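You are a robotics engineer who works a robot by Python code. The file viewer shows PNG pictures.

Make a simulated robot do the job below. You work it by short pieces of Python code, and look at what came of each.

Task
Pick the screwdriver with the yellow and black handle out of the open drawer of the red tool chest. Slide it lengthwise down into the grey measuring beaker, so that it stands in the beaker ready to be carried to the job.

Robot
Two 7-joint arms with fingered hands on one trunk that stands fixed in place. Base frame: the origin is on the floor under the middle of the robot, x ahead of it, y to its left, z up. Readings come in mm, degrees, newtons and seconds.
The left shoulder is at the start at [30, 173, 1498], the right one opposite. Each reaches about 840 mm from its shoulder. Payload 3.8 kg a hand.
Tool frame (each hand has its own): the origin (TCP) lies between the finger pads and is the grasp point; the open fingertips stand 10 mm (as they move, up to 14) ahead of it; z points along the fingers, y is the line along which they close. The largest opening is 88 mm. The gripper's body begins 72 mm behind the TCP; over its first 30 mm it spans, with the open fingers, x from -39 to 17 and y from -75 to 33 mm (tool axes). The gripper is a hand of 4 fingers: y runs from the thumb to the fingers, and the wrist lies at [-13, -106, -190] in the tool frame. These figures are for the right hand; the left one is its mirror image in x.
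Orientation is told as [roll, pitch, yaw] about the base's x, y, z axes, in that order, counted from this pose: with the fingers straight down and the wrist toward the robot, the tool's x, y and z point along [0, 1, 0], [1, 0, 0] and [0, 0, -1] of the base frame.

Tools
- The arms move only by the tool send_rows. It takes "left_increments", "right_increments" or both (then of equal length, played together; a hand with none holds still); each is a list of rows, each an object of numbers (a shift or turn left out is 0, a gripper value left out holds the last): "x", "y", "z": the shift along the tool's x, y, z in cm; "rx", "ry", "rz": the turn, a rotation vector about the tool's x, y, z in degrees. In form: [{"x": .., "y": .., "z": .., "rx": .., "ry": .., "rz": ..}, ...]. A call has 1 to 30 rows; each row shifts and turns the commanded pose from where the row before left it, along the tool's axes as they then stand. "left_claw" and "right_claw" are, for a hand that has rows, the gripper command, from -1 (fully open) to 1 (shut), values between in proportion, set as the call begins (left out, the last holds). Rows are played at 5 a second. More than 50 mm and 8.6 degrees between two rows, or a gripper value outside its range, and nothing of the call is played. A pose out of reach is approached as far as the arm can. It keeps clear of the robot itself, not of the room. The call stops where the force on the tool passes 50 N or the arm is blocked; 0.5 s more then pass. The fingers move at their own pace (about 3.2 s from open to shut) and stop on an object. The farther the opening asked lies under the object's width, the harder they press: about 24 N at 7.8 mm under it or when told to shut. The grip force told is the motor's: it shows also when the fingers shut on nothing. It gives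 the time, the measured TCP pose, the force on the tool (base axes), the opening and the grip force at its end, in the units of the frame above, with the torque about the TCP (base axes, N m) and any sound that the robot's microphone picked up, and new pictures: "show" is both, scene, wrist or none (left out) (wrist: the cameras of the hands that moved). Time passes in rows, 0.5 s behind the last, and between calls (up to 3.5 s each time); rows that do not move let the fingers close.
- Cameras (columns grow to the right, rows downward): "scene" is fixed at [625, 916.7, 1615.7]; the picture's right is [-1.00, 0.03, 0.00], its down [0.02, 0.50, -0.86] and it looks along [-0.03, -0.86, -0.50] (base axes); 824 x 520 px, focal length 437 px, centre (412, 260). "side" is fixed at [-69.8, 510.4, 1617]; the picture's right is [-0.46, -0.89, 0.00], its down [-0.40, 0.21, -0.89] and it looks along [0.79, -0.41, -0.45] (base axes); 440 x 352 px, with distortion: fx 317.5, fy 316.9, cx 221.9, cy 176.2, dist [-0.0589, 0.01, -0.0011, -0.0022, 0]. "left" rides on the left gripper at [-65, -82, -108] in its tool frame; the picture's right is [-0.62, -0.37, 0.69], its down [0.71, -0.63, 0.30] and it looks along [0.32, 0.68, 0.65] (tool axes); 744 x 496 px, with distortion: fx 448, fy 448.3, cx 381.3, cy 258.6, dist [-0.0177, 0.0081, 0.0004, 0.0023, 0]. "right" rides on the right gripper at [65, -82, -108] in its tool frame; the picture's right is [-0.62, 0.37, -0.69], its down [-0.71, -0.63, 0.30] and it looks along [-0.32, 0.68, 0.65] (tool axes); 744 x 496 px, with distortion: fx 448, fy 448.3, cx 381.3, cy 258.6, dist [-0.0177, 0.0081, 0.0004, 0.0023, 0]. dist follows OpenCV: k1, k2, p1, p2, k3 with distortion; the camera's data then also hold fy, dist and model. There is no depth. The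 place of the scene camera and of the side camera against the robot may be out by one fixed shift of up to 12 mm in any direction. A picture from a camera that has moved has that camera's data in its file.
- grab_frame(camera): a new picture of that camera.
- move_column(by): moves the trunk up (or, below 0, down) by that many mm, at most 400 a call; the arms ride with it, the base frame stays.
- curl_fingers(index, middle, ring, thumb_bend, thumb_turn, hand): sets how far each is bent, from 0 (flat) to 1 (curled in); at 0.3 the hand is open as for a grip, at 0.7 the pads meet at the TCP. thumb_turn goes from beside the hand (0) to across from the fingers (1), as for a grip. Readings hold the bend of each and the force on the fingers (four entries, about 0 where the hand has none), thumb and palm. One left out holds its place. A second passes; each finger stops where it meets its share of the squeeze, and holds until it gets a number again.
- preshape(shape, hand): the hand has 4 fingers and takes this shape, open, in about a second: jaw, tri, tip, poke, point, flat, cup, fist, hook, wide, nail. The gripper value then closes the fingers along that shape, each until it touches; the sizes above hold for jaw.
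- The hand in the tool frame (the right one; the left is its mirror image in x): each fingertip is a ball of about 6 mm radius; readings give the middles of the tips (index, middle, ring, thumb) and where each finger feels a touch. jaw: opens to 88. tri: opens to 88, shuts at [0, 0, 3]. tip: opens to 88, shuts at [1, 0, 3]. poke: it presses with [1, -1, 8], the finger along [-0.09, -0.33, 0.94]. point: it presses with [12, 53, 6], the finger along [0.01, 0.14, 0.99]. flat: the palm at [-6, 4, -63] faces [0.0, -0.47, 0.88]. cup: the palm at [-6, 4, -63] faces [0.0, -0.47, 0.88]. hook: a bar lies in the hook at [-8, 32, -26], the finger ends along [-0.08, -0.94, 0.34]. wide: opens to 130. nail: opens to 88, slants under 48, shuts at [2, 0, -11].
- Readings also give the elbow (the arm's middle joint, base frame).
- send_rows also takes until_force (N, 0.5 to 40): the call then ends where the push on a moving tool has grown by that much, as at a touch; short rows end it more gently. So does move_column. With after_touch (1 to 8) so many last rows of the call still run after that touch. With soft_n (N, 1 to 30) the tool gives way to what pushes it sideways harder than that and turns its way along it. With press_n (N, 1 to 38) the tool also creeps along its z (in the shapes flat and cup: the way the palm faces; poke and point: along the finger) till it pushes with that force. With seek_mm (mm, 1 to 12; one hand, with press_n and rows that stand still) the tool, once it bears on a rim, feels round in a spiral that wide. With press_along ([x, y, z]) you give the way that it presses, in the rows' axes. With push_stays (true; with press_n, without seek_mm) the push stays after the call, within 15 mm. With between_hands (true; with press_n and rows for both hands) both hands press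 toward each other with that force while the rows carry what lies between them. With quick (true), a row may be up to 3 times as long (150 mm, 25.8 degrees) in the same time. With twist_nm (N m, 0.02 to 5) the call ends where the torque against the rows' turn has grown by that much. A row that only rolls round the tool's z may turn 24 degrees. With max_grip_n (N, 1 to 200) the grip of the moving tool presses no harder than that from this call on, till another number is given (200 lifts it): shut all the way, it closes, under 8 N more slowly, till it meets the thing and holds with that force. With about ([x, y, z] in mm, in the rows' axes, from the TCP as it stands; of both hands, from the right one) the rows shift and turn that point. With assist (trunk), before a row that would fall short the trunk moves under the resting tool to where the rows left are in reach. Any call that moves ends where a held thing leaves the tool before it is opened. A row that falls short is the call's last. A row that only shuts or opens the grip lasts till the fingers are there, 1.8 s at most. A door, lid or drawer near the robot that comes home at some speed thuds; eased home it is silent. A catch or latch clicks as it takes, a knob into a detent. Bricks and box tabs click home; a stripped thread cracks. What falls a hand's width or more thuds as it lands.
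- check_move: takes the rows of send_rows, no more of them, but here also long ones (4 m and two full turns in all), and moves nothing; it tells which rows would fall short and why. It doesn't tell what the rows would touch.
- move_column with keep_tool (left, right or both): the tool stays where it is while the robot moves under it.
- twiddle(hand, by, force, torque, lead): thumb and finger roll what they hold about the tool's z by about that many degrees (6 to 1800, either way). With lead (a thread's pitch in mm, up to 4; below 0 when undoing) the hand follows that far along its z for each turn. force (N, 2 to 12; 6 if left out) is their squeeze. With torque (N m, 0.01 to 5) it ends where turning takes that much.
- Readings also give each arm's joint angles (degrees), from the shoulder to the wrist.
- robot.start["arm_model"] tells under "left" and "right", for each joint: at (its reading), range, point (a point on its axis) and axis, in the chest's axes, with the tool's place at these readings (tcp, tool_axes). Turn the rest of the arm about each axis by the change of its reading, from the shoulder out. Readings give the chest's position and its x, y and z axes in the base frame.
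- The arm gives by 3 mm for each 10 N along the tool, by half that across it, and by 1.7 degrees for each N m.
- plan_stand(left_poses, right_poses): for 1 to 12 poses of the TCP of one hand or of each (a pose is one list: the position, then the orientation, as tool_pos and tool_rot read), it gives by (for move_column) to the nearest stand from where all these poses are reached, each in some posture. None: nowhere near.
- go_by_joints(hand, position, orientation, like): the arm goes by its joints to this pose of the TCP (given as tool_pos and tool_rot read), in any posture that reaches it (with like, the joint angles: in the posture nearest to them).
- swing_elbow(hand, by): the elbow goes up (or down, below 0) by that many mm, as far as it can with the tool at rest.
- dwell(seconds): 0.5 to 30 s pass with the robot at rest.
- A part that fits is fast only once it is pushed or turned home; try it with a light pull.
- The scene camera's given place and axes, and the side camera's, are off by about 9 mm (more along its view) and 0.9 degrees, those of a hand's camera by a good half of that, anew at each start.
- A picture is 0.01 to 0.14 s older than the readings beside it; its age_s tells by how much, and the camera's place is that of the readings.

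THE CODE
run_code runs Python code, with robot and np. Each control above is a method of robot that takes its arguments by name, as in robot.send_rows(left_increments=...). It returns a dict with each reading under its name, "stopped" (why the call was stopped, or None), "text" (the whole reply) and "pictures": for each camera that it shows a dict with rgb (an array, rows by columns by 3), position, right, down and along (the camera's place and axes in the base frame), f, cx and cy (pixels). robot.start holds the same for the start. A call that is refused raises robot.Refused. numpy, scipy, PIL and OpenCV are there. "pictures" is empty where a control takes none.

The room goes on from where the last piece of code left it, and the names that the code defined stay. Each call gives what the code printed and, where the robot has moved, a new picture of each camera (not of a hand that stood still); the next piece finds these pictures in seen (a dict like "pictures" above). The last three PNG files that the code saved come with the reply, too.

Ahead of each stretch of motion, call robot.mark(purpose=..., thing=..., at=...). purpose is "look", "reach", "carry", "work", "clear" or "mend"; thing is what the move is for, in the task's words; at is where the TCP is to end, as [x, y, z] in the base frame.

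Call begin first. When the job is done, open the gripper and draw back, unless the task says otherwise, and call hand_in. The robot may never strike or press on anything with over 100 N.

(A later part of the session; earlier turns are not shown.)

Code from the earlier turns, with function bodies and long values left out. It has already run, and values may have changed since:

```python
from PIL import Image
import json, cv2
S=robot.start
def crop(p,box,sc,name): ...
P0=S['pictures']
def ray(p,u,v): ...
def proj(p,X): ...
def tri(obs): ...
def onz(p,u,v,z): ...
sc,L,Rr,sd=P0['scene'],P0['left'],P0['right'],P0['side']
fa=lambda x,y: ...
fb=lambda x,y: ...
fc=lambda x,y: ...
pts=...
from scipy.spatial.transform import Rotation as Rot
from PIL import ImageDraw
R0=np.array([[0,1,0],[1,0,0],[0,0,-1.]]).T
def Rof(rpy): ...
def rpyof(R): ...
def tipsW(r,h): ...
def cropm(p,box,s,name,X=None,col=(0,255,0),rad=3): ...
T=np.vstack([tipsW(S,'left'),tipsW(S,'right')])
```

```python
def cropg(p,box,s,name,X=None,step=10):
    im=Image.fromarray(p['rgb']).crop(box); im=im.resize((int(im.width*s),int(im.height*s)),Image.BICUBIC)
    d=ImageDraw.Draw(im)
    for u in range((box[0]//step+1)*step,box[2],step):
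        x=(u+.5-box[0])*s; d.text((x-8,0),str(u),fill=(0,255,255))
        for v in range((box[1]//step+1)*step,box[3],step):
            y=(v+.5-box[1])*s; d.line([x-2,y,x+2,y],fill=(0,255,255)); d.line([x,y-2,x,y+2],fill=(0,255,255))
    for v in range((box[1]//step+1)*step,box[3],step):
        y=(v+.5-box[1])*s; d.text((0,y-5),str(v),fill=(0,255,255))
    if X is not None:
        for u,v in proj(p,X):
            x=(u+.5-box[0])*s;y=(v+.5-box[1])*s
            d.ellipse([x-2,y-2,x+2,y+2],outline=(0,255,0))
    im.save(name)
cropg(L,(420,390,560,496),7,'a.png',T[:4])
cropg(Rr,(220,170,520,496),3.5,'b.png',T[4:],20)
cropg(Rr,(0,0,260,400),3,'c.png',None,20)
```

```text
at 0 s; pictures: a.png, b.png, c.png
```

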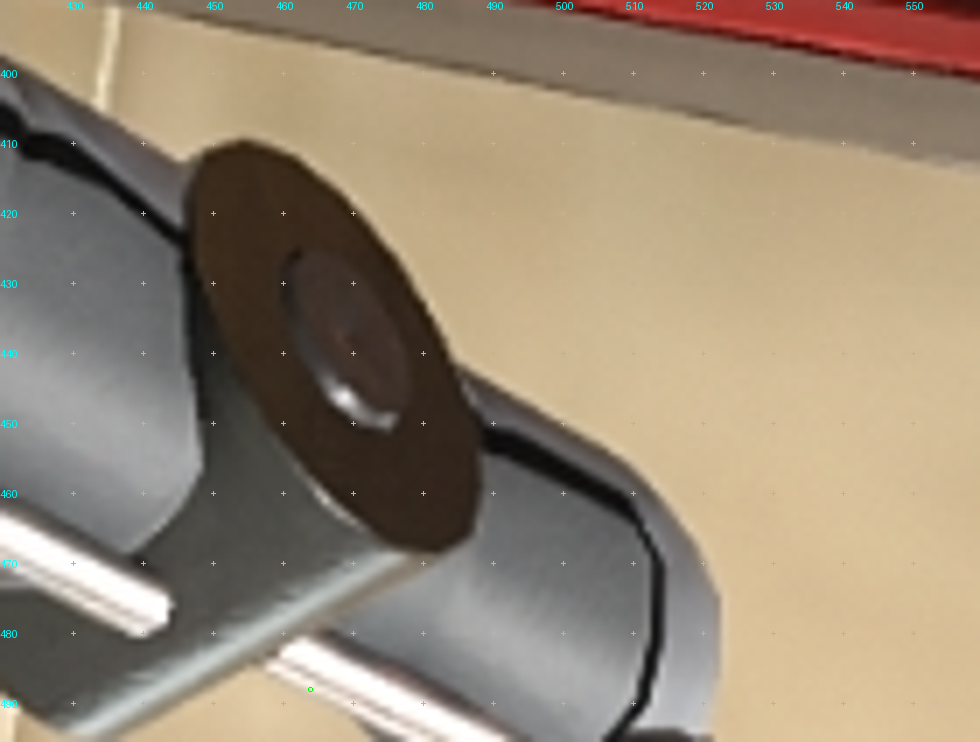

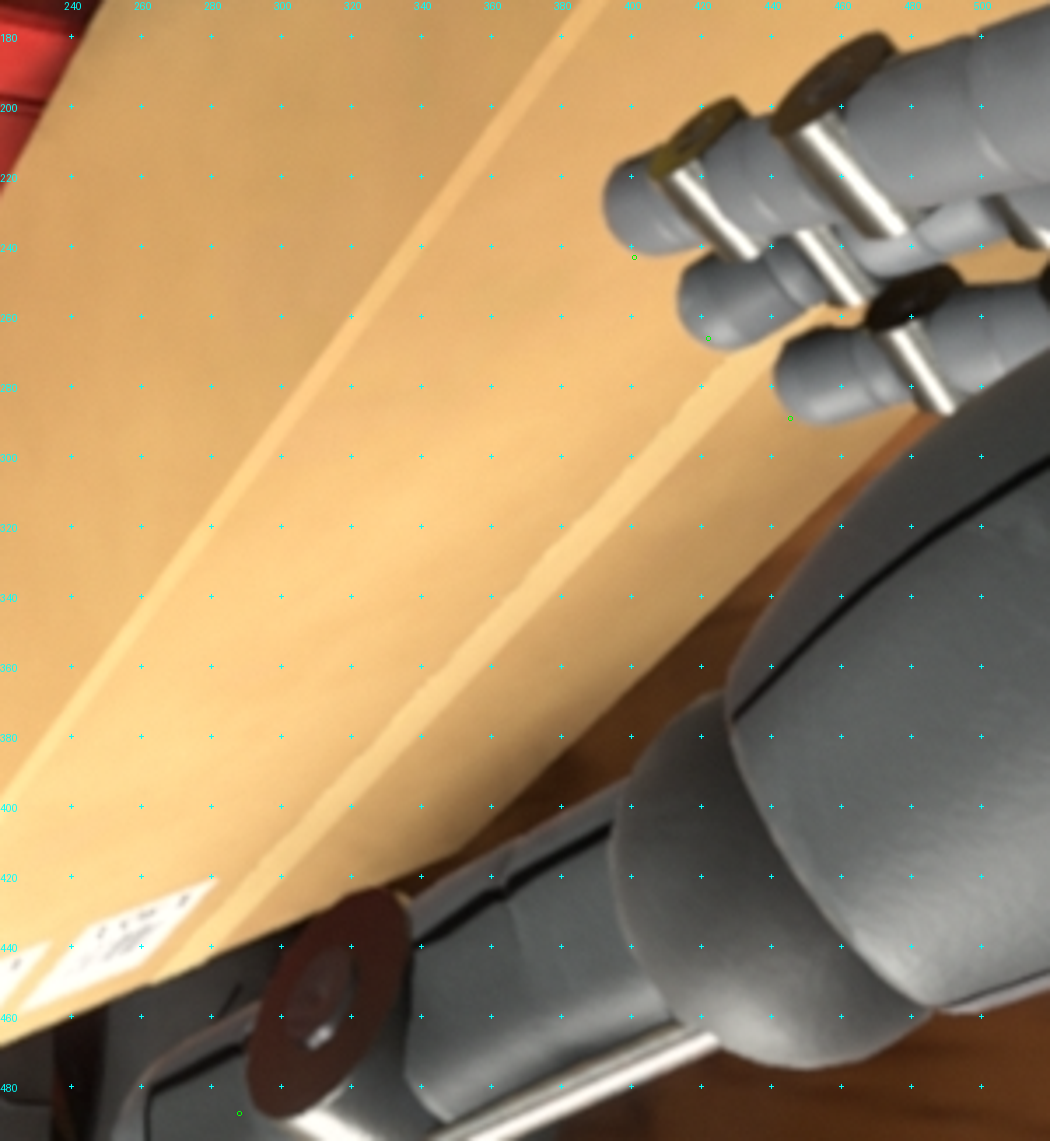

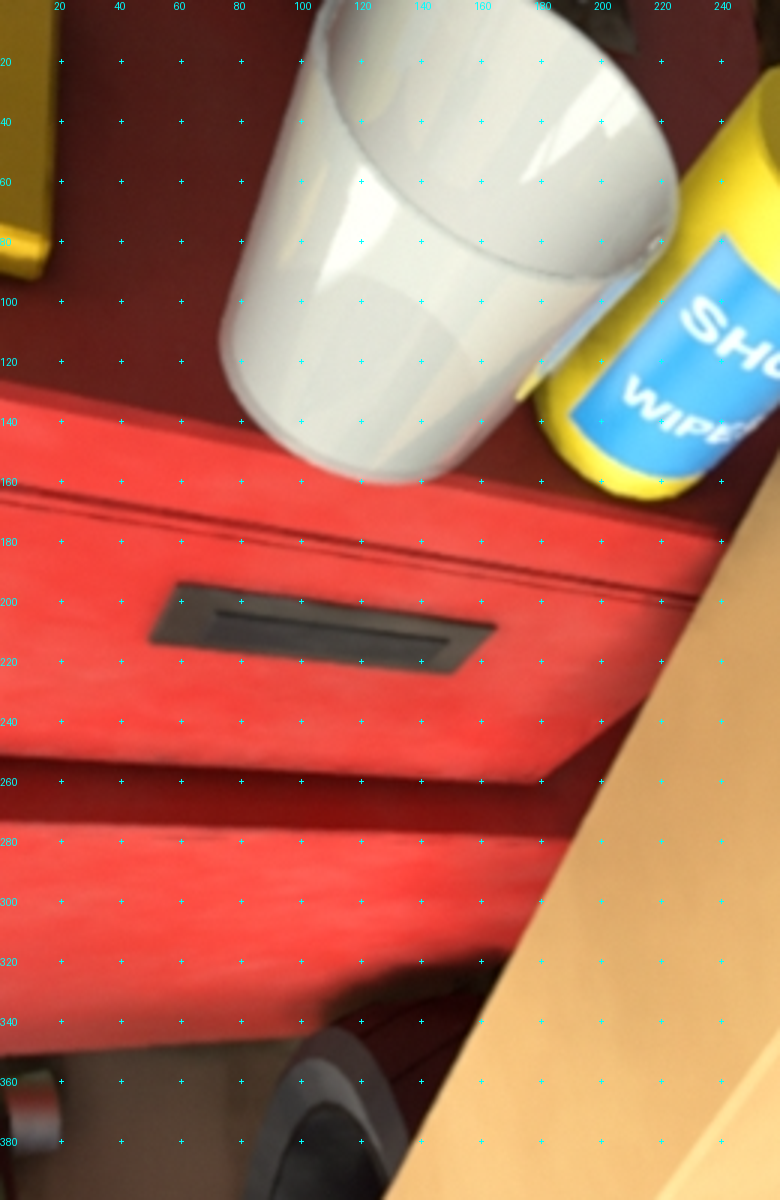

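```python
from scipy.optimize import least_squares
for k in P0: P0[k]['name']=k
def corr(p,c):
    q=dict(p); B=np.stack([p['right'],p['down'],p['along']],1)
    q['position']=np.array(p['position'])+B@c[:3]
    B2=B@Rot.from_rotvec(np.radians(c[3:])).as_matrix()
    q['right'],q['down'],q['along']=B2.T
    return q
def mk(p,x0,y0,s): return lambda x,y:(p,x0+x/s-.5,y0+y/s-.5)
fa2=mk(sc,270,165,7); fl2=mk(L,520,0,5); fl3=mk(L,280,180,3.5); fr2=mk(Rr,50,0,4)
known=[(sc,576.9,135.5,T[3],.8),(sc,503.4,139.5,T[2],.8),(sc,478.8,82.8,T[7],.7),(sc,430.6,82.6,T[4],.7),
(sd,162.5,129,T[3],.7),(sd,148.5,113.7,T[0],.7),(sd,140.7,114.8,T[1],.7),(sd,133,114,T[2],.7),(sd,329.3,97.2,T[7],.7),(sd,300,89.5,T[4],.7),(sd,308.2,87.7,T[6],.7),
(L,372.9,231.8,T[0],2),(L,352.4,257.2,T[1],2.5),(L,325.2,277.2,T[2],2),(L,497,482,T[3],4),
(Rr,406,228.5,T[4],2),(Rr,427,255.5,T[5],2),(Rr,455,276.5,T[6],2),(Rr,279,495,T[7],5)]
pts={'ytip':[fa(588,300),fb(571,205),fc(822,755)],
'yfront':[fa(700,395),fb(555,425),fc(775,828)],
'yend':[fa(886,563),fb(536,738),fc(692,948)],
'btip':[fa(703,222),fb(791,203),fc(902,783)],
'bend':[fa(985,440),fb(778,742),fc(795,965)],
'rtip':[fa(445,398),fb(350,203),fc(733,730)],
'rend':[fa(742,685),fb(310,695),fc(602,908)],
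'handle end':[fa(1228,440),fb(935,1090),fc(793,1075)],
'handle2 end':[fa(797,35),fb(885,153),fc(950,708)],
'top corner':[fa2(920,903),fl2(833,842),fc(1028,492)],
'lev tb':[fa2(722,832),fl2(590,643),fc(990,412),(Rr,17,77)],
'lev tf':[fa2(790,868),fl2(585,762),fc(975,428)],
'lev bf':[fa2(790,925),fl2(612,812),fc(978,463)],
'sh tb':[fl2(970,258),(Rr,165,208),fc(1142,460)],
'sh tf':[fl2(970,660),(Rr,58.5,193),fc(1090,555)],
'sh bf':[fl2(1022,772),(Rr,49,213.5),fc(1092,618)],
'sh bb':[fl2(1022,385),(Rr,151,224),fc(1141,522)],
'lock':[fa(178,140),fl3(620,138),fc(582,457)],
'bubble':[(sc,246,360),fl3(521,23),fc(577,352)],
'wipes top':[fa2(260,168),fr2(932,215),fc(1080,77)],
}
rim=[fa2(*x) for x in [(318,360),(420,288),(540,276),(640,298),(678,340),(620,400),(500,425),(390,417)]]+\
    [fr2(*x) for x in [(222,40),(240,130),(330,268),(450,345),(570,375),(680,335),(706,260),(670,150),(560,32)]]+\
    [fl2(*x) for x in [(165,30),(190,95),(280,132),(400,98),(540,12)]]+[fc(*x) for x in [(962,175),(1040,142),(1122,178),(1040,208)]]
bot=[fa2(*x) for x in [(392,785),(440,828),(520,845),(620,825),(672,770)]]+[fr2(*x) for x in [(93,450),(130,550),(230,625),(320,647),(400,625)]]+\
    [fl2(*x) for x in [(480,460),(590,505),(720,470),(840,375),(885,280)]]+[fc(*x) for x in [(992,385),(1050,407),(1110,380)]]
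names=['scene','side','left','right']
sig={'scene':[9,9,12,.9,.9,.9],'side':[9,9,12,.9,.9,.9],'left':[4,4,5,.5,.5,.5],'right':[4,4,5,.5,.5,.5]}
keys=list(pts)
def onz_(p,u,v,z):
    o,r=ray(p,u,v);return (o+r*(z-o[2])/r[2])
th=np.linspace(0,2*np.pi,181)
def circ(x,y,z,r): return np.stack([x+r*np.cos(th),y+r*np.sin(th),z+0*th],1)
def cdist(p,u,v,C):
    q=proj(p,C).astype(np.float64); a=q[:-1];b=q[1:];d=b-a;w=np.array([u,v])-a
    t=np.clip((w*d).sum(1)/(d*d).sum(1),0,1);e=w-t[:,None]*d;n=np.linalg.norm(e,axis=1);i=n.argmin()
    return n[i]*np.sign(d[i,0]*e[i,1]-d[i,1]*e[i,0])
def res(x):
    C={n:x[6*i:6*i+6] for i,n in enumerate(names)};r=[]
    cache={}
    def cp(p):
        if id(p) not in cache: cache[id(p)]=corr(p,C[p['name']])
        return cache[id(p)]
    for n in names: r+=list(C[n]/sig[n])
    for p,u,v,X,s in known: r+=list((proj(cp(p),X)[0]-[u,v])/s)
    b=x[24:30]
    for i,k in enumerate(keys):
        X=x[30+3*i:33+3*i]
        for p,u,v in pts[k]: r+=list((proj(cp(p),X)[0]-[u,v])/1.0)
    C1=circ(b[0],b[1],b[2],b[3]);C2=circ(b[0],b[1],b[4],b[5])
    for p,u,v in rim: r.append(cdist(cp(p),u,v,C1))
    for p,u,v in bot: r.append(cdist(cp(p),u,v,C2))
    return np.array(r)
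x0=np.concatenate([np.zeros(24),[750,140,1230,50,1080,42]]+[tri(pts[k])[0] for k in keys])
sol=least_squares(res,x0,loss='soft_l1',x_scale='jac')
x=sol.x; cov=np.linalg.inv(sol.jac.T@sol.jac); sg=np.sqrt(np.diag(cov))
CC={n:x[6*i:6*i+6] for i,n in enumerate(names)}
for i,n in enumerate(names): print(n,CC[n].round(2),sg[6*i:6*i+6].round(2))
print('beaker',x[24:30].round(1),sg[24:30].round(1))
W={k:x[30+3*i:33+3*i] for i,k in enumerate(keys)}
for i,k in enumerate(keys): print(k,W[k].round(1),sg[30+3*i:33+3*i].round(1))
print(res(x).round(1))
```

```text
scene [-19.97  18.8    6.    -0.83   0.55  -0.51] [3.62 2.58 4.13 0.19 0.26 0.23]
side [-3.27  2.19  6.73 -0.42 -0.22 -0.09] [3.12 2.78 2.67 0.24 0.24 0.18]
left [-7.47  2.88  2.19  0.01 -0.19 -0.23] [0.83 0.95 1.42 0.24 0.21 0.17]
right [-1.220e+00  5.260e+00  1.268e+01  1.100e-01 -1.000e-02 -5.000e-02] [0.87 1.1  1.68 0.32 0.23 0.25]
beaker [ 750.2  137.3 1230.8   49.6 1089.5   42.1] [2.  1.4 1.8 0.4 2.8 0.6]
ytip [725.2 320.3 854.9] [3.4 2.3 4.9]
yfront [676.3 369.3 857.3] [3.6 2.4 5.1]
yend [610.  437.6 853.4] [3.1 2.2 4.9]
btip [680.5 279.9 853.3] [3.3 2.3 5. ]
bend [569.8 388.7 855.1] [2.9 2.1 5. ]
rtip [777.2 365.9 855.1] [3.6 2.4 5. ]
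rend [662.  481.2 853.6] [3.3 2.5 5.1]
handle end [481.1 415.4 886.1] [2.6 2.  4.7]
handle2 end [638.1 260.7 941.6] [2.8 2.  4.3]
top corner [ 632.8  208.  1088.2] [2.4 1.7 3.3]
lev tb [ 691.1  204.7 1112. ] [2.4 1.6 2.8]
lev tf [ 669.5  224.7 1113.3] [2.4 1.6 3.1]
lev bf [ 669.2  225.8 1093.3] [2.6 1.8 3.4]
sh tb [784.1  50.7 977.1] [3.7 2.4 5.1]
sh tf [700.  134.6 979.9] [2.9 1.9 4.8]
sh bf [699.9 133.4 920.6] [3.1 2.  5.2]
sh bb [784.   49.2 919.5] [4.  2.6 5.9]
lock [ 837.5  422.4 1061. ] [3.3 2.2 3.5]
bubble [ 876.9  412.2 1111.9] [3.3 2.2 3.2]
wipes top [ 823.5   77.1 1259.5] [2.7 1.8 2.3]
[-2.2  2.1  0.5 -0.9  0.6 -0.6 -0.4  0.2  0.6 -0.5 -0.2 -0.1 -1.9  0.7
  0.4  0.  -0.4 -0.5 -0.3  1.3  2.5  0.2 -0.  -0.1  0.3  0.1 -0.6  0.
 -0.8 -0.8  0.8  0.8 -0.4 -0.2  0.3 -0.4  0.4  0.4  0.3  0.8 -0.  -0.6
 -0.3 -0.  -0.   0.1 -0.6 -0.4 -0.3  0.3  0.5  0.6 -0.2 -0.1 -0.2  0.2
  0.5 -0.6 -1.   1.2  0.5 -0.2  0.1 -0.  -0.2 -0.1  0.3  0.3  1.1  0.4
 -0.1 -1.  -0.5  0.1 -0.6 -0.3  0.   0.5  0.1  0.2 -0.5 -0.2 -0.   0.5
  0.5 -0.2 -0.7 -0.5  0.   0.3 -0.1  0.4  0.3  0.3 -0.2 -0.2  0.3 -0.2
 -0.6 -0.6  0.2  0.2 -0.8  0.8  0.6  0.4  0.2 -0.3 -0.4 -0.5  0.5  0.1
 -0.2 -0.3 -0.   0.4  0.6  0.2 -0.1 -0.4 -0.4  0.3 -0.8 -0.1 -0.9 -0.7
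 -0.1 -0.4 -1.1  1.3  0.3 -0.1 -0.1 -0.3 -0.4  1.1  0.6  0.5  0.  -0.5
 -1.1 -0.  -0.   0.1  0.   0.2 -0.1 -0.5  0.2  0.6  0.3 -0.  -0.1 -1.3
  0.4  0.2  0.2 -0.4 -0.1  0.1 -0.5 -0.3 -0.3  0.4  0.3 -0.  -0.   0.2
  0.   0.2  0.6 -0.9 -0.1 -0.1  0.   0.1  0.  -0.1 -0.   0.1 -0.  -0.
  0.2 -0.1  0.1 -0.4 -0.3 -0.2  0.1  0.2  0.1  0.4  0.2 -0.8  1.2  0.4
 -0.1 -0.3  0.3  0.3 -0.2 -0.1  0.2  0.8 -1.1 -2.3  0.5  0.  -0.7  0.5
 -0.  -0.9 -0.5 -0.1  0.   0.1  0.4  0.3  0.6 -0.2 -0.2  0.1  0.  -0.
 -0.2 -0.5  0.3 -0.5]
at 0 s; pictures: none, as the robot has not moved
```

```python
def cam(p,n): 
    p['name']=n; return corr(p,CC[n])
sc_,sd_,L_,R_=[cam(P0[n],n) for n in names]
print('box low corner',tri([(sd_,325,287),(R_,148,496)]),tri([(sd_,285,293),(R_,123,411)]),tri([(sd_,285,293),(R_,123,411),(sc_,420,316)]))
print('green label',tri([(sd_,245,67),(R_,580,56)]))
print('box top',tri([(sd_,178,38),(sc_,192,37)]))
av=np.array([1,-1,0])/2**.5; bv=np.array([1,1,0])/2**.5; zv=np.array([0,0,1.])
for k in W: print(k,round(W[k]@av,1),round(W[k]@bv,1),round(W[k][2],1))
AM=S['arm_model']['left']
def fk(q,chest):
    Tm=np.eye(4);P=[]
    for i in range(7):
        p=np.array(AM['point'][i]);a=np.array(AM['axis'][i]);a=a/np.linalg.norm(a)
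        P.append(Tm[:3,:3]@p+Tm[:3,3])
        Rm=Rot.from_rotvec(a*np.radians(q[i]-AM['at'][i])).as_matrix();M=np.eye(4);M[:3,:3]=Rm;M[:3,3]=p-Rm@p;Tm=Tm@M
    return Tm[:3,:3]@AM['tcp']+Tm[:3,3]+chest,Tm[:3,:3]@np.array(AM['tool_axes']).T,np.array(P)+chest
rg=np.array(AM['range'])
def ik(p,Rm,chest,q0):
    def f(q):
        a,b,_=fk(q,chest);return np.concatenate([a-p,300*Rot.from_matrix(b@Rm.T).as_rotvec(),0.02*(q-q0)])
    s=least_squares(f,q0,bounds=(rg[:,0],rg[:,1]));return s.x,np.linalg.norm(s.fun[:6])
def Rgrasp(phi,a=av):
    f=np.radians(phi);z=-zv*np.cos(f)+a*np.sin(f);y=np.cross(zv,a);return np.stack([np.cross(y,z),y,z],1)
def Rplace(h,t):
    h=np.radians(h);t=np.radians(t);hv=np.array([np.cos(h),np.sin(h),0]);z=hv*np.cos(t)-zv*np.sin(t);y=np.cross(hv,zv);return np.stack([np.cross(y,z),y,z],1)
G=W['yend']+19*av
q0=np.array(S['left_joint angles'])
for dz in (-230,-270,-310,-350):
    ch=np.array([0,0,1498+dz])
    q,e=ik(G,Rgrasp(15),ch,q0);print(dz,'grasp',q.round(),round(e,1),fk(q,ch)[2][3].round())
    for h in (20,35,50):
        q2,e=ik(np.array([760,145,1235]),Rplace(h,30),ch,q);print('   place',h,q2.round(),round(e,1),fk(q2,ch)[2][3].round(),end=' ')
        q3,e=ik(np.array([760,145,1400]),Rplace(h,20),ch,q2);print('   above',q3.round(),round(e,1))
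print(robot.plan_stand(left_poses=[list(G)+list(rpyof(Rgrasp(15))),[760,145,1235]+list(rpyof(Rplace(35,30))),[755,140,1400]+list(rpyof(Rplace(35,18)))]))
```

```text
box low corner (array([ 558.5, -273.4,  645.5]), [0.9, 0.9]) (array([ 653.3, -155.7,  580.8]), [1.0, 1.0]) (array([ 584.6, -110. ,  739.4]), [52.1, 36.5, 34.1])
green label (array([ 960.2, -110.1, 1447.6]), [2.6, 2.6])
box top (array([ 961. ,  138.9, 1543.6]), [5.9, 5.9])
ytip 286.3 739.2 854.9
yfront 217.1 739.3 857.3
yend 121.9 740.8 853.4
btip 283.3 679.1 853.3
bend 128.1 677.8 855.1
rtip 290.8 808.3 855.1
rend 127.8 808.3 853.6
handle end 46.5 633.9 886.1
handle2 end 266.8 635.5 941.6
top corner 300.4 594.5 1088.2
lev tb 343.9 633.4 1112.0
lev tf 314.6 632.3 1113.3
lev bf 313.5 632.8 1093.3
sh tb 518.6 590.3 977.1
sh tf 399.8 590.2 979.9
sh bf 400.5 589.2 920.6
sh bb 519.6 589.2 919.5
lock 293.5 890.9 1061.0
bubble 328.6 911.5 1111.9
wipes top 527.7 636.8 1259.5
-230 grasp [ 24.  77. -14.  59.  32.  -6. -11.] 0.0 [ 320.  318. 1257.]
   place 20 [-20.  54. -36.  69. -77. -26.   3.] 0.0 [ 298.  161. 1450.]    above [-29.  47. -47.  61. -93. -27.  22.] 0.0
   place 35 [-19.  52. -24.  71. -16.  -6. -58.] 0.0 [ 294.  162. 1456.]    above [-26.  44. -27.  62. -19.   5. -60.] 0.0
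   place 50 [-36.  66. -55.  66.   1.   1. -41.] 0.0 [ 291.   68. 1428.]    above [-40.  59. -60.  54.  -3.  14. -45.] 0.0
-270 grasp [ 22.  71. -15.  66.  32.  -5. -10.] 0.0 [ 319.  317. 1256.]
   place 20 [  9.  48.  22.  67. -23.   8. -86.] 0.0 [ 291.  265. 1397.]    above [  3.  42.  23.  53. -25.  19. -87.] 0.0
   place 35 [-19.  49. -22.  68. -16.  -0. -59.] 0.0 [ 285.  168. 1429.]    above [-23.  43. -22.  54. -19.  13. -63.] 0.0
   place 50 [-36.  62. -53.  63.  -3.   6. -40.] 0.0 [ 285.   78. 1404.]    above [-37.  57. -55.  45.  -7.  22. -46.] 0.0
-310 grasp [ 19.  65. -18.  71.  32.  -4.  -8.] 0.0 [ 316.  311. 1251.]
   place 20 [  6.  46.  19.  63. -16.  13. -90.] 0.0 [ 284.  257. 1371.]    above [ -2.  44.  19.  42. -19.  27. -92.] 0.0
   place 35 [-19.  47. -19.  65. -17.   6. -60.] 0.0 [ 277.  174. 1398.]    above [-21.  45. -17.  43. -18.  22. -67.] 0.0
   place 50 [-35.  58. -50.  59.  -7.  12. -40.] 0.0 [ 280.   90. 1377.]    above [-31.  57. -49.  30.  -8.  33. -49.] 0.0
-350 grasp [ 15.  60. -22.  75.  31.  -1.  -5.] 0.0 [ 312.  302. 1244.]
   place 20 [  2.  45.  15.  57.  -9.  19. -94.] 0.0 [ 280.  244. 1342.]    above [ -9.  53.  13.  15. -12.  43. -97.] 0.2
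   place 35 [-19.  45. -17.  59. -15.  13. -63.] 0.0 [ 273.  177. 1363.]    above [-19.  52. -14.  21. -14.  37. -73.] 0.1
   place 50 [-33.  56. -46.  53. -10.  18. -41.] 0.0 [ 278.  103. 1345.]    above [-25.  60. -44.  13.  -8.  43. -53.] 10.8
{'stopped': None, 'text': 'by: -200.0', 'by': -200.0, 'pictures': {}}
at 0 s; pictures: scene, side
```

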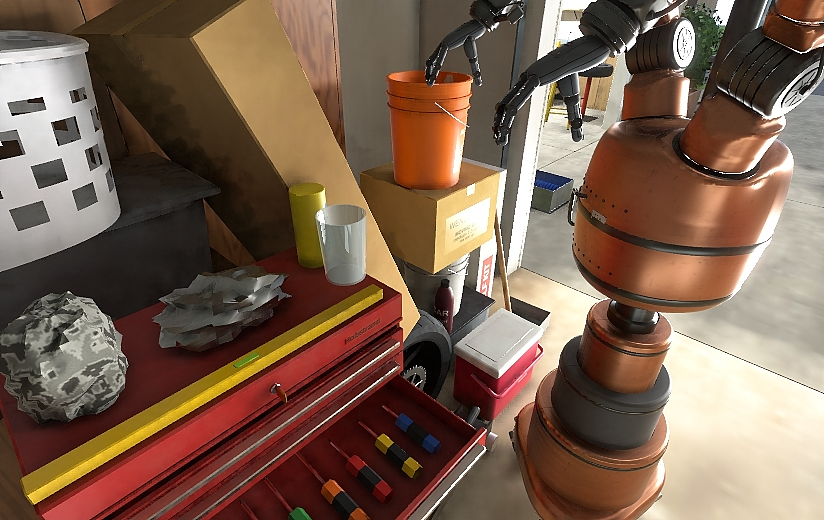

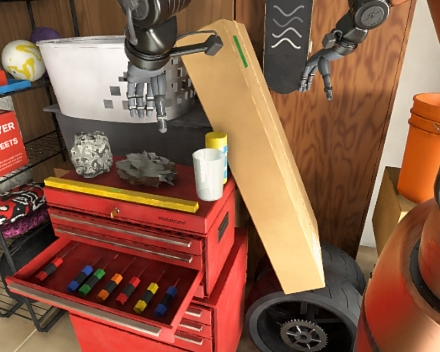

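```python
from scipy.spatial.transform import Slerp
from scipy.interpolate import CubicSpline, PchipInterpolator
def pose(r): return np.array(r['left_tool_pos'],float),Rof(r['left_tool_rot'])
def rows_of(p0,Ra,poses):
    rows=[]
    for p,Rm in poses:
        d=Ra.T@(p-p0)/10; w=Rot.from_matrix(Ra.T@Rm).as_rotvec(degrees=True)
        rows.append(dict(zip(['x','y','z','rx','ry','rz'],[float(v) for v in np.r_[d,w]])));p0,Ra=p,Rm
    return rows
def ease(n):
    t=np.arange(1,n+1)/n; return t*t*(3-2*t)
def line(p0,Ra,p1,Rb,n,e=True):
    s=ease(n) if e else np.arange(1,n+1)/n
    sl=Slerp([0,1],Rot.from_matrix([Ra,Rb]));return [(p0+(p1-p0)*t,sl(min(t,1)).as_matrix()) for t in s]
def show(r):
    for k in ['stopped','time','left_tool_pos','left_tool_rot','left_force','left_ft_torque','left_grip_width','left_gripper_force','left_bend','left_finger forces','left_fingertips','left_joint angles','left_elbow','chest position']:
        print(k,r.get(k))
    print([ (k,r[k]) for k in r if k not in S and k!='pictures'])
Rg=Rgrasp(15); H=G+np.array([0,0,65.])-12*av
robot.mark(purpose='reach',thing='screwdriver with the yellow and black handle',at=[float(v) for v in G.round()])
r=robot.move_column(by=-250); print(r['stopped'],r['left_tool_pos'],r['right_tool_pos'])
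r=robot.preshape(shape='tri',hand='left'); show(r)
p,Rm=pose(r)
rows=rows_of(p,Rm,line(p,Rm,H,Rg,14))
print(robot.check_move(left_increments=rows)['text'])
```

```text
None [462.4, 373.6, 1198.8] [518.2, -42.7, 1196.9]
stopped None
time 4.5
left_tool_pos [462.3, 373.6, 1198.3]
left_tool_rot [0.0, -0.1, -0.1]
left_force [0.3, -0.4, 0.6]
left_ft_torque [0.0, 0.0, 0.0]
left_grip_width 86.3
left_gripper_force 0.1
left_bend [0.31, 0.3, 0.93, 0.3, 0.97]
left_finger forces [0.0, 0.0, 0.1, 0.1, 0.0, 0.0]
left_fingertips [[-6.9, 49.3, 2.8], [7.7, 50.2, 3.5], [20.9, -6.2, -42.6], [0.1, -49.9, 1.4]]
left_joint angles [23.1, 8.1, -2.0, 110.1, 1.6, 20.4, -33.0]
left_elbow [103.9, 313.4, 1533.4]
chest position [-0.0, 0.1, 1248.7]
[]
every row is in reach
left fingertips at the last pose, as now bent (base frame): [[654.0, 462.0, 919.0], [645.0, 472.0, 914.0], [588.0, 450.0, 955.0], [579.0, 397.0, 918.0]]
at 5 s; pictures: scene, right, left, side
```

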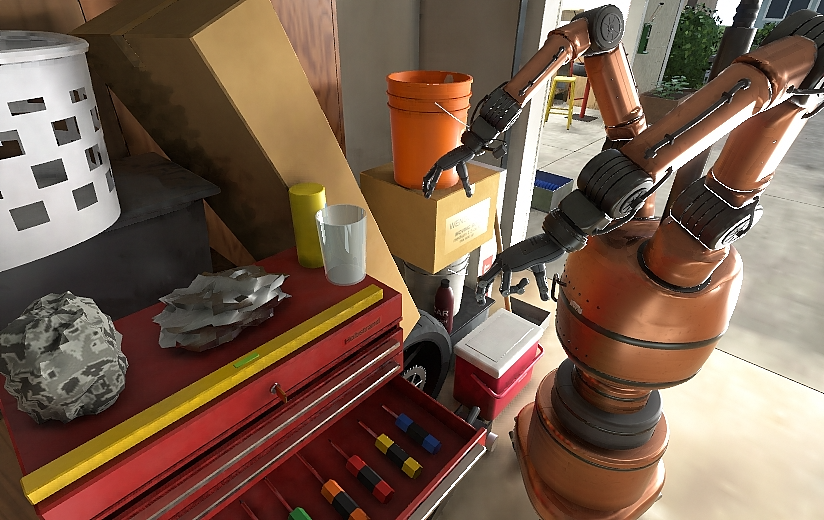

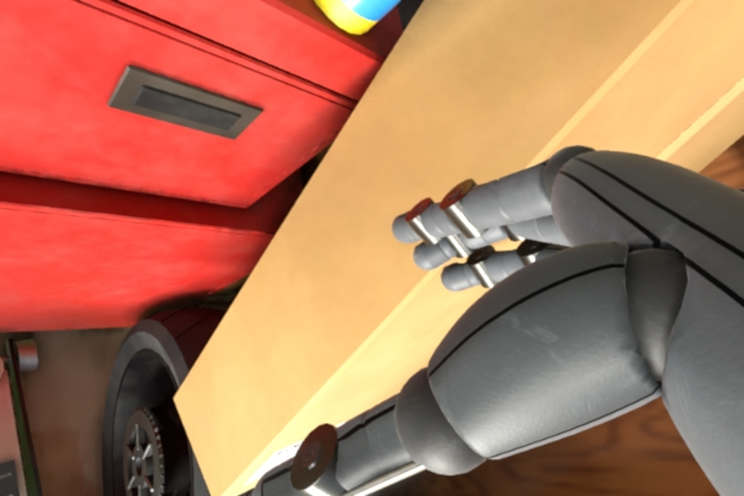

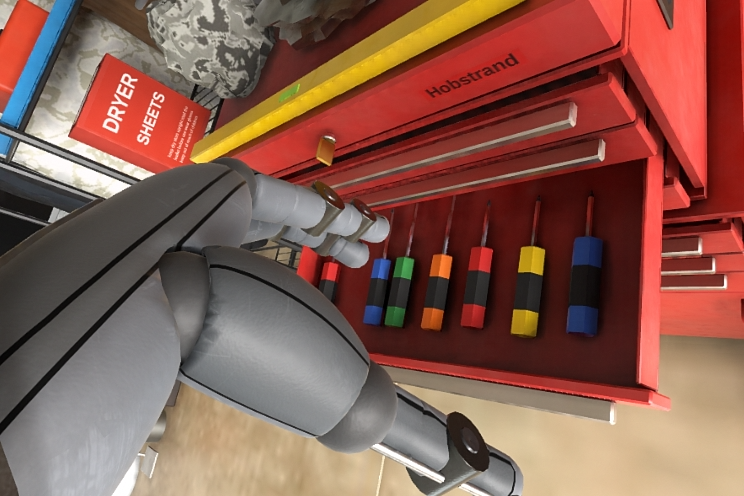

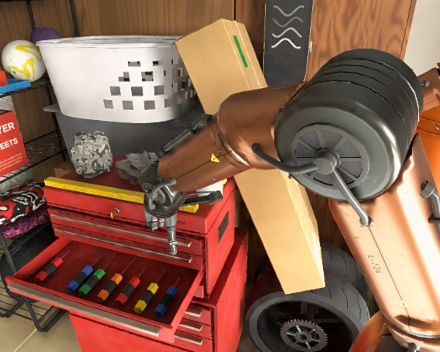

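```python
P1=dict(seen); r1=r
for k in P1: P1[k]['name']=k
r=robot.send_rows(left_increments=rows,left_claw=-0.18); show(r); r2=r
```

```text
stopped None
time 8.0
left_tool_pos [616.1, 432.0, 917.4]
left_tool_rot [-14.8, -0.1, 45.0]
left_force [-0.7, 0.1, -0.2]
left_ft_torque [-0.01, 0.0, 0.03]
left_grip_width 51.4
left_gripper_force 0.0
left_bend [0.46, 0.47, 0.95, 0.48, 1.0]
left_finger forces [0.0, 0.0, 0.0, 0.0, 0.0, 0.1]
left_fingertips [[-6.0, 32.3, 3.8], [6.5, 30.9, 2.9], [20.7, -6.1, -47.3], [0.7, -32.8, 2.5]]
left_joint angles [19.6, 63.3, -17.2, 72.8, 25.1, -4.1, -3.1]
left_elbow [311.0, 319.2, 1315.9]
chest position [0.1, 0.1, 1248.7]
[("left joints allow a turn about the tool's z of", [80.0, -60.0])]
at 8 s; pictures: scene, left, side
```

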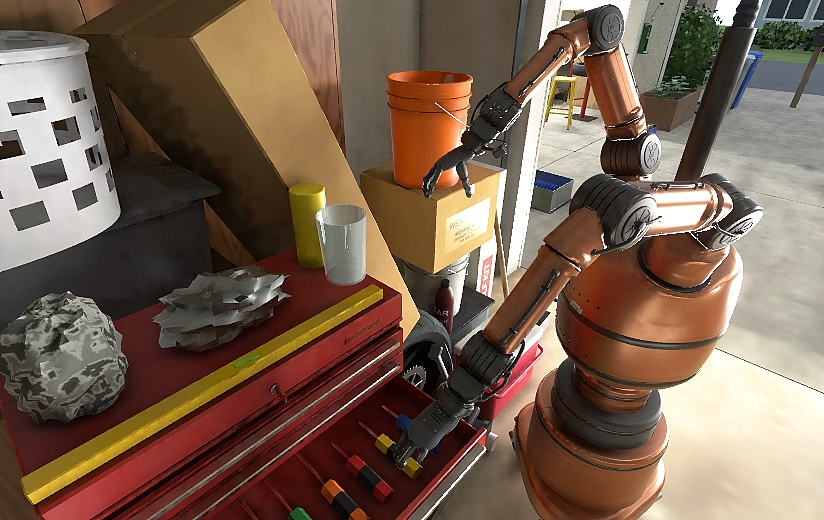

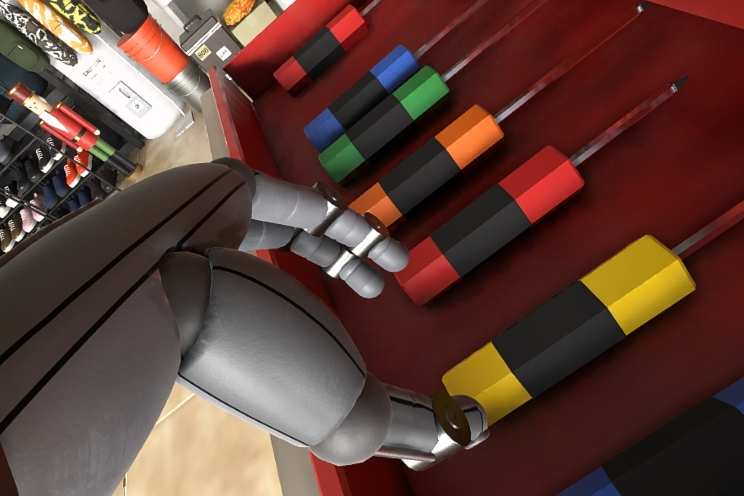

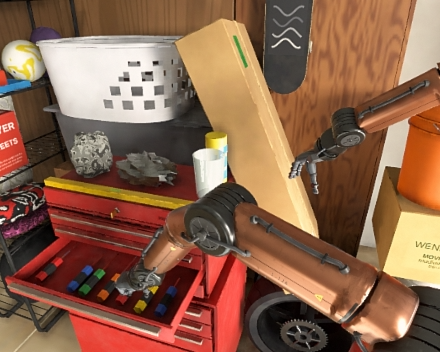

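```python
P2=dict(seen)
for k in P2: P2[k]['name']=k
L1=P1['left'];L2=P2['left']
Xs=np.array([W[k] for k in ['ytip','yfront','yend','rtip','rend','btip','bend','handle end','handle2 end']])
cropg(cam(L1,'left'),(450,180,620,350),6,'a.png',Xs)
cropg(cam(L2,'left'),(340,200,744,470),3.5,'b.png',np.vstack([Xs,tipsW(r2,'left')]),20)
cropg(cam(L2,'left'),(480,0,744,250),4,'c.png',Xs,20)
```

```text
at 8 s; pictures: a.png, b.png, c.png
```

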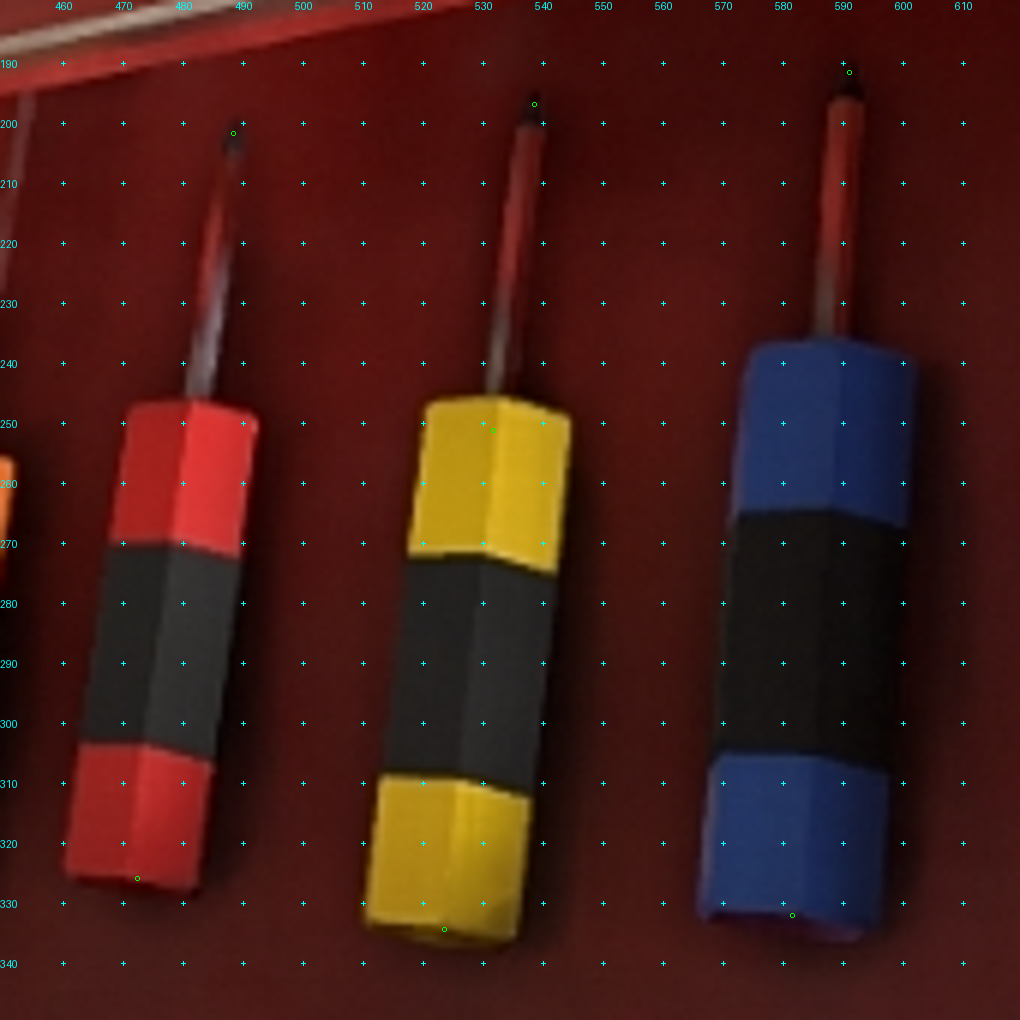

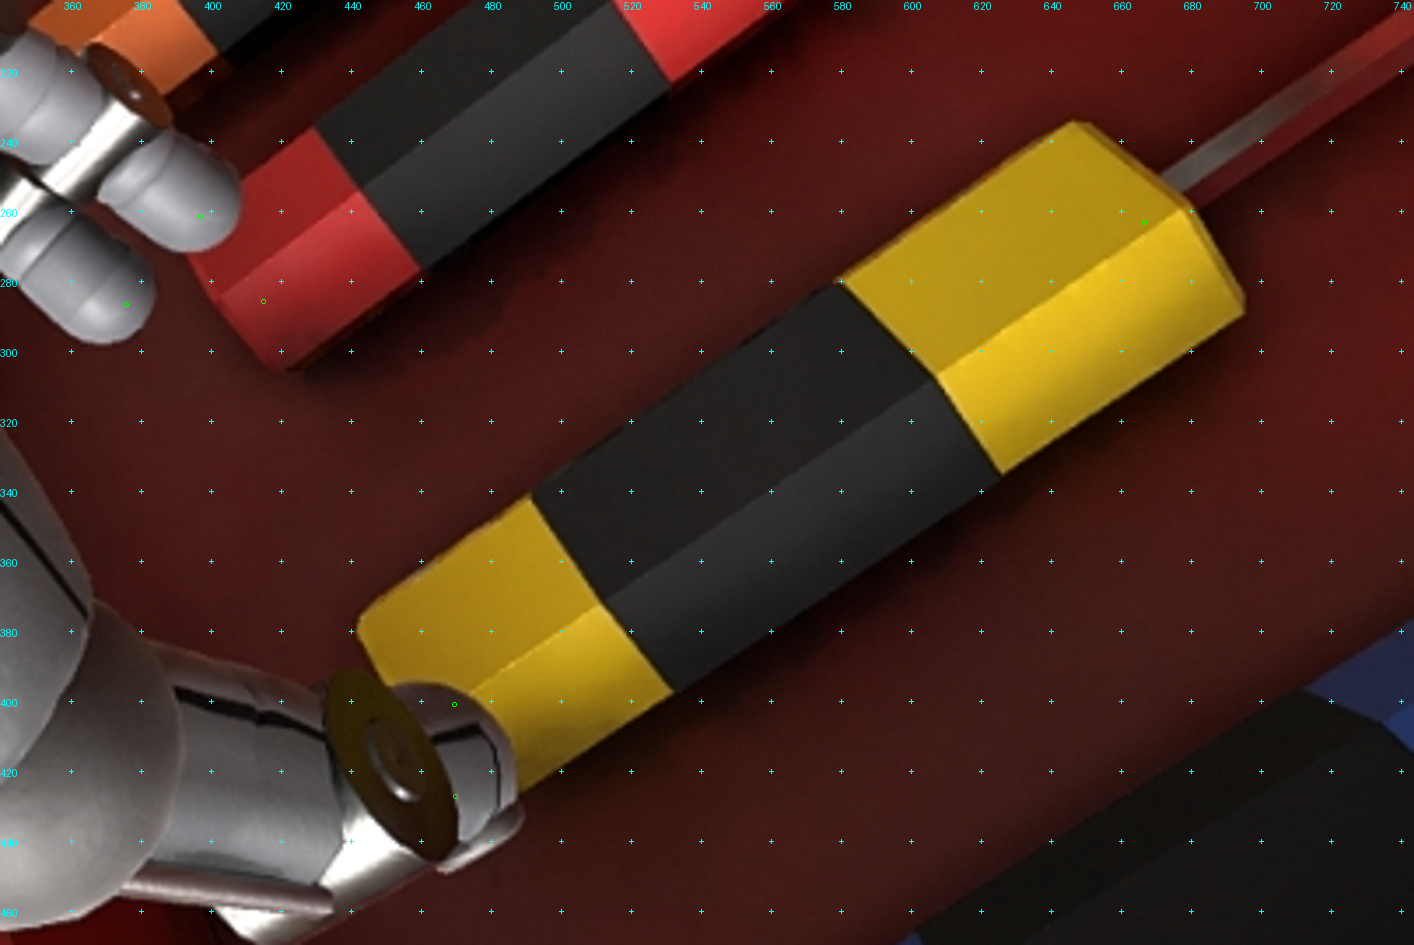

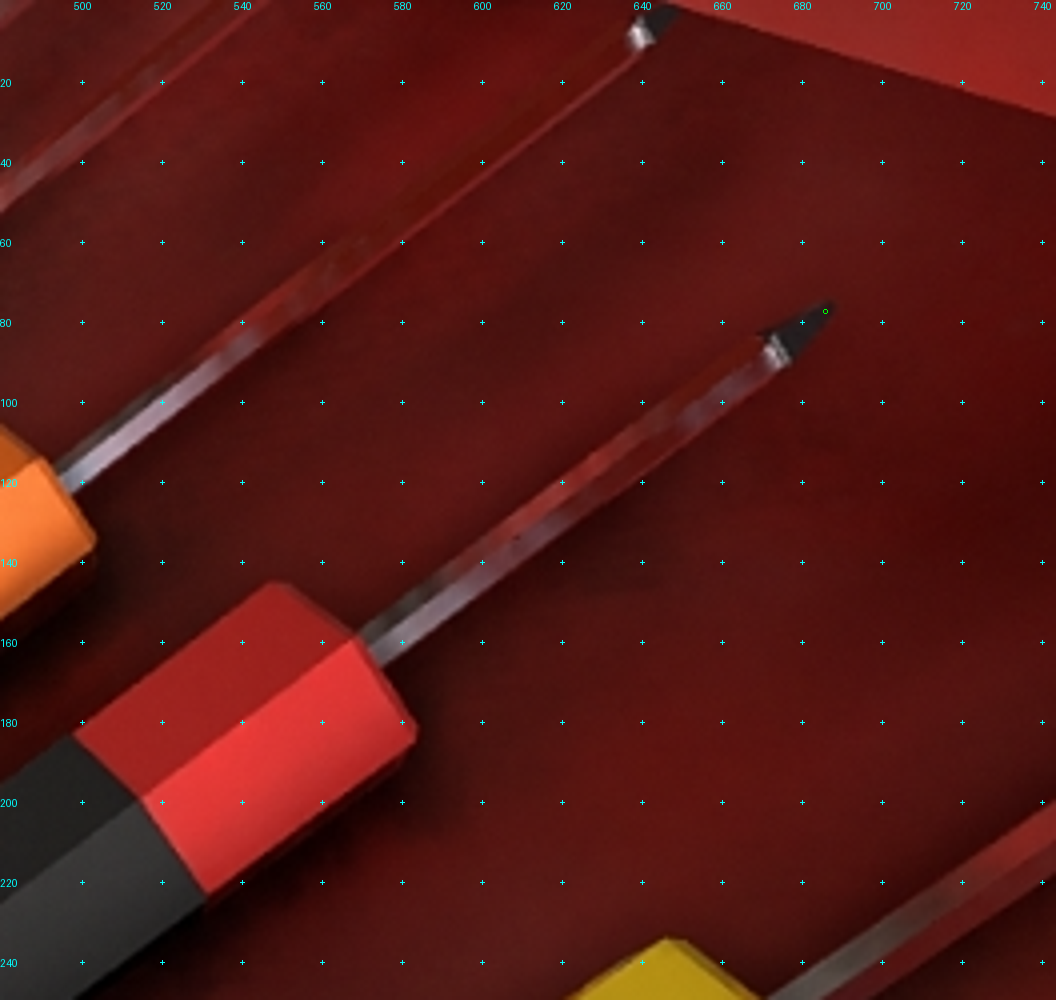

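```python
T2=tipsW(r2,'left');T1=tipsW(r1,'left')
known+= [(L2,393,256,T2[0],2),(L2,369,282.5,T2[1],2),(L2,465,418,T2[3],4)]
R1=P1['right']
pts['ytip'].append((L1,538.3,195.5));pts['rtip']+=[(L1,488.5,200.5),(L2,687,76)];pts['btip'].append((L1,590.6,190.5))
pts['sh tf'].append((R1,128,65));pts['sh tb'].append((R1,264,109));pts['sh bb'].append((R1,236,139));pts['sh bf'].append((R1,108,106))
pts['handle2 end'].append((L1,603,160));pts['handle end'].append((L1,614,424))
for k,a,b in [('bf ft',(581,279.5),(518,272)),('bf nt',(607,307),(530.3,271.7)),('bf ns',(626,335),(542,275)),
              ('br ft',(490.5,341.5),(513,308.7)),('br nt',(512,372),(525.5,309.3)),('br ns',(532,397),(537.5,312.5)),
              ('end ft',(441.5,379),(510.8,333)),('front nt',(679,258),(532.7,245.7)),
              ('r bf nt',(515,199),(478,269.8)),('r br nt',(442.5,254),(474,303.5))]:
    pts[k]=[(L2,)+a,(L1,)+b]
pts['bf nt'].append(fb(562,510));pts['br nt'].append(fb(551,652))
keys=list(pts)
x0=np.concatenate([x[:30]]+[tri([(cam(p,p['name']),u,v) for p,u,v in pts[k]])[0] for k in keys])
sol=least_squares(res,x0,loss='soft_l1',x_scale='jac',max_nfev=40)
x=sol.x; sg=np.sqrt(np.diag(np.linalg.inv(sol.jac.T@sol.jac)))
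CC={n:x[6*i:6*i+6] for i,n in enumerate(names)}
np.set_printoptions(suppress=True,linewidth=160)
for i,n in enumerate(names): print(n,CC[n].round(2),sg[6*i:6*i+6].round(2))
print('beaker',x[24:30].round(1),sg[24:30].round(1))
W={k:x[30+3*i:33+3*i] for i,k in enumerate(keys)}
for i,k in enumerate(keys): print(k,W[k].round(1),'a,b',round(W[k]@av,1),round(W[k]@bv,1),sg[30+3*i:33+3*i].round(1))
print(res(x).round(1))
```

```text
scene [-19.65  18.86   6.7   -0.8    0.55  -0.53] [3.41 2.44 2.9  0.17 0.24 0.14]
side [-3.16  2.4   6.7  -0.4  -0.22 -0.13] [2.69 2.12 2.01 0.15 0.2  0.13]
left [-6.39  3.85  0.8   0.02 -0.3  -0.36] [0.58 0.64 1.26 0.12 0.08 0.14]
right [-1.11  5.35 13.    0.15 -0.05 -0.08] [0.69 0.96 1.57 0.25 0.15 0.2 ]
beaker [ 749.9  137.3 1231.    49.5 1089.8   42.1] [1.6 1.1 1.1 0.3 1.8 0.6]
ytip [725.1 319.8 855.8] a,b 286.6 738.8 [2.5 1.3 3.2]
yfront [675.8 369.1 857.9] a,b 216.9 738.8 [2.9 1.8 4.1]
yend [609.5 437.3 853.9] a,b 121.8 740.2 [2.  1.5 3.8]
btip [680.4 279.5 854.2] a,b 283.5 678.7 [2.4 1.2 3.5]
bend [569.4 388.4 855.5] a,b 128.0 677.2 [1.9 1.4 3.9]
rtip [777.5 364.6 855.3] a,b 292.0 807.6 [2.6 1.  2.5]
rend [661.4 480.9 854.1] a,b 127.6 807.7 [2.2 1.6 3.9]
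handle end [480.  414.5 885.4] a,b 46.3 632.5 [1.3 1.1 3.5]
handle2 end [637.7 260.  940.7] a,b 267.0 634.8 [2.2 1.2 3. ]
top corner [ 632.3  207.8 1088.3] a,b 300.2 594.0 [2.1 1.5 2.8]
lev tb [ 690.7  204.6 1112.2] a,b 343.8 633.1 [1.9 1.4 2.1]
lev tf [ 669.1  224.5 1113.4] a,b 314.4 631.9 [2.  1.4 2.5]
lev bf [ 668.7  225.6 1093.4] a,b 313.3 632.4 [2.3 1.5 2.8]
sh tb [783.5  50.9 979.2] a,b 518.0 590.0 [2.6 1.4 2.5]
sh tf [700.  134.9 978.1] a,b 399.6 590.3 [1.9 1.3 2.4]
sh bf [699.6 133.4 920.4] a,b 400.4 589.0 [2.1 1.3 2.7]
sh bb [783.4  49.5 921.5] a,b 519.0 589.0 [2.8 1.4 3. ]
lock [ 836.7  422.6 1061.6] a,b 292.8 890.5 [2.5 1.6 2.5]
bubble [ 876.1  412.5 1112.5] a,b 327.8 911.2 [2.5 1.6 2.2]
wipes top [ 823.1   77.3 1259.7] a,b 527.4 636.6 [2.3 1.5 1.7]
bf ft [660.3 394.7 870.7] a,b 187.8 745.9 [4.6 2.2 9. ]
bf nt [649.3 384.4 871.1] a,b 187.3 731.0 [3.2 1.4 7.2]
bf ns [644.5 379.4 857.3] a,b 187.5 724.0 [2.7 1.2 6.8]
br ft [630.3 424.6 872.3] a,b 145.5 745.9 [1.6 1.8 4.2]
br nt [620.  414.3 871. ] a,b 145.4 731.3 [1.2 1.4 3.7]
br ns [614.8 409.4 858. ] a,b 145.3 724.2 [1.1 1.3 4. ]
end ft [612.8 443.9 867.9] a,b 119.4 747.2 [1.  1.7 3.3]
front nt [669.5 363.2 872.5] a,b 216.6 730.2 [ 6.3  1.  11.1]
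r bf nt [701.9 429.1 869. ] a,b 192.9 799.8 [5.7 3.3 7.8]
r br nt [669.8 457.  872.5] a,b 150.4 796.8 [2.5 2.6 4.4]
[-2.2  2.1  0.6 -0.9  0.6 -0.6 -0.4  0.3  0.6 -0.4 -0.2 -0.1 -1.6  1.   0.2  0.  -0.6 -0.7 -0.3  1.3  2.6  0.3 -0.1 -0.2  0.3  0.1 -0.8 -0.  -0.8 -0.8  0.7
  0.8 -0.5 -0.2  0.3 -0.4  0.4  0.3  0.3  0.7 -0.1 -0.5 -0.3  0.1 -0.   0.2 -1.4 -1.4 -0.9 -0.7 -0.1 -0.7 -1.5 -1.6 -0.2  0.2  0.5 -0.6 -0.9  1.2  0.4 -0.1
  0.9  1.5  2.4  0.7  0.1  1.  -0.1 -0.3 -0.2 -0.5  0.3  0.1  0.   0.5  1.1  0.4 -0.  -1.  -0.5  0.  -0.5 -0.3 -0.   0.4  0.1  0.2 -0.6 -0.3 -0.1  0.2  0.5
 -0.4  0.1  0.3 -0.6 -0.4  0.   0.3 -0.1  0.4 -0.  -0.1  0.3 -0.9  0.6 -0.4  0.4  0.  -0.4 -0.  -0.4 -0.5  0.1  0.1 -0.8  0.7  1.   0.5  1.  -0.1 -0.1 -0.1
 -0.5 -0.3  0.5  0.4  0.4 -0.3  0.2  0.7 -0.5 -0.1  0.6  0.3 -0.1 -0.4 -0.3  0.3 -0.8 -0.1 -0.9 -0.7 -0.  -0.4 -1.1  1.4  0.3 -0.1 -0.1 -0.3 -0.4  1.1  0.7
  0.5  0.  -0.5 -1.   0.   0.  -0.3  0.3 -0.2 -0.2 -0.9 -0.7  0.2  0.2  1.7 -0.1  0.5 -0.3 -0.8  0.6 -0.3  0.5  0.6  0.2 -0.1 -0.1  0.3  0.3 -0.3 -0.4 -0.5
 -0.1  0.1  0.2 -0.3 -0.4  0.2  0.   0.3  0.   0.2  0.5 -1.  -0.  -0.   0.1  0.1 -0.1 -0.1 -0.   0.1 -0.  -0.   0.2 -0.   0.1  0.1 -0.5  0.1  0.1  0.2 -0.5
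  0.3 -0.2 -0.4  0.1  0.  -0.3  0.3  0.1  0.1 -0.4  0.  -0.  -0.  -0.   0.1  0.1 -0.1  0.   0.  -0.1  0.  -0.  -0.   0.  -0.   0.1 -0.1 -0.1  0.7 -0.  -0.1
  0.2  0.2  0.   0.1 -0.1 -0.1  0.1 -0.4 -0.3 -0.2  0.1  0.2  0.1  0.4  0.2 -0.8  1.2  0.4 -0.1 -0.3  0.3  0.3 -0.2  0.   0.1  0.8 -1.1 -2.2  0.6  0.1 -0.7
  0.5 -0.  -0.9 -0.5 -0.1  0.   0.1  0.4  0.3  0.6 -0.3 -0.2  0.1  0.  -0.  -0.2 -0.5  0.3 -0.5]
at 8 s; pictures: none, as the robot has not moved
```

```python
G=138.5*av+738.8*bv+857*zv
robot.mark(purpose='reach',thing='screwdriver with the yellow and black handle',at=[float(v) for v in G.round()])
p,Rm=pose(r2)
r=robot.send_rows(left_increments=rows_of(p,Rm,line(p,Rm,G,Rg,13,False)),until_force=3); show(r); r3=r; print(G)
```

```text
stopped None
time 11.2
left_tool_pos [618.7, 425.9, 856.5]
left_tool_rot [-15.2, 0.2, 45.0]
left_force [0.5, -0.5, 0.3]
left_ft_torque [-0.02, 0.0, 0.02]
left_grip_width 51.4
left_gripper_force 0.0
left_bend [0.46, 0.47, 0.95, 0.48, 1.0]
left_finger forces [0.0, 0.1, 0.1, 0.1, 0.1, 0.1]
left_fingertips [[-6.0, 32.3, 3.8], [6.5, 30.9, 2.9], [20.7, -6.1, -47.3], [0.7, -32.8, 2.5]]
left_joint angles [23.2, 72.3, -14.4, 65.0, 24.0, -5.9, -3.0]
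left_elbow [319.5, 321.4, 1265.5]
chest position [0.1, 0.1, 1248.7]
[("left joints allow a turn about the tool's z of", [70.0, -60.0])]
[620.34477913 424.47620075 857.        ]
at 11 s; pictures: scene, left, side
```

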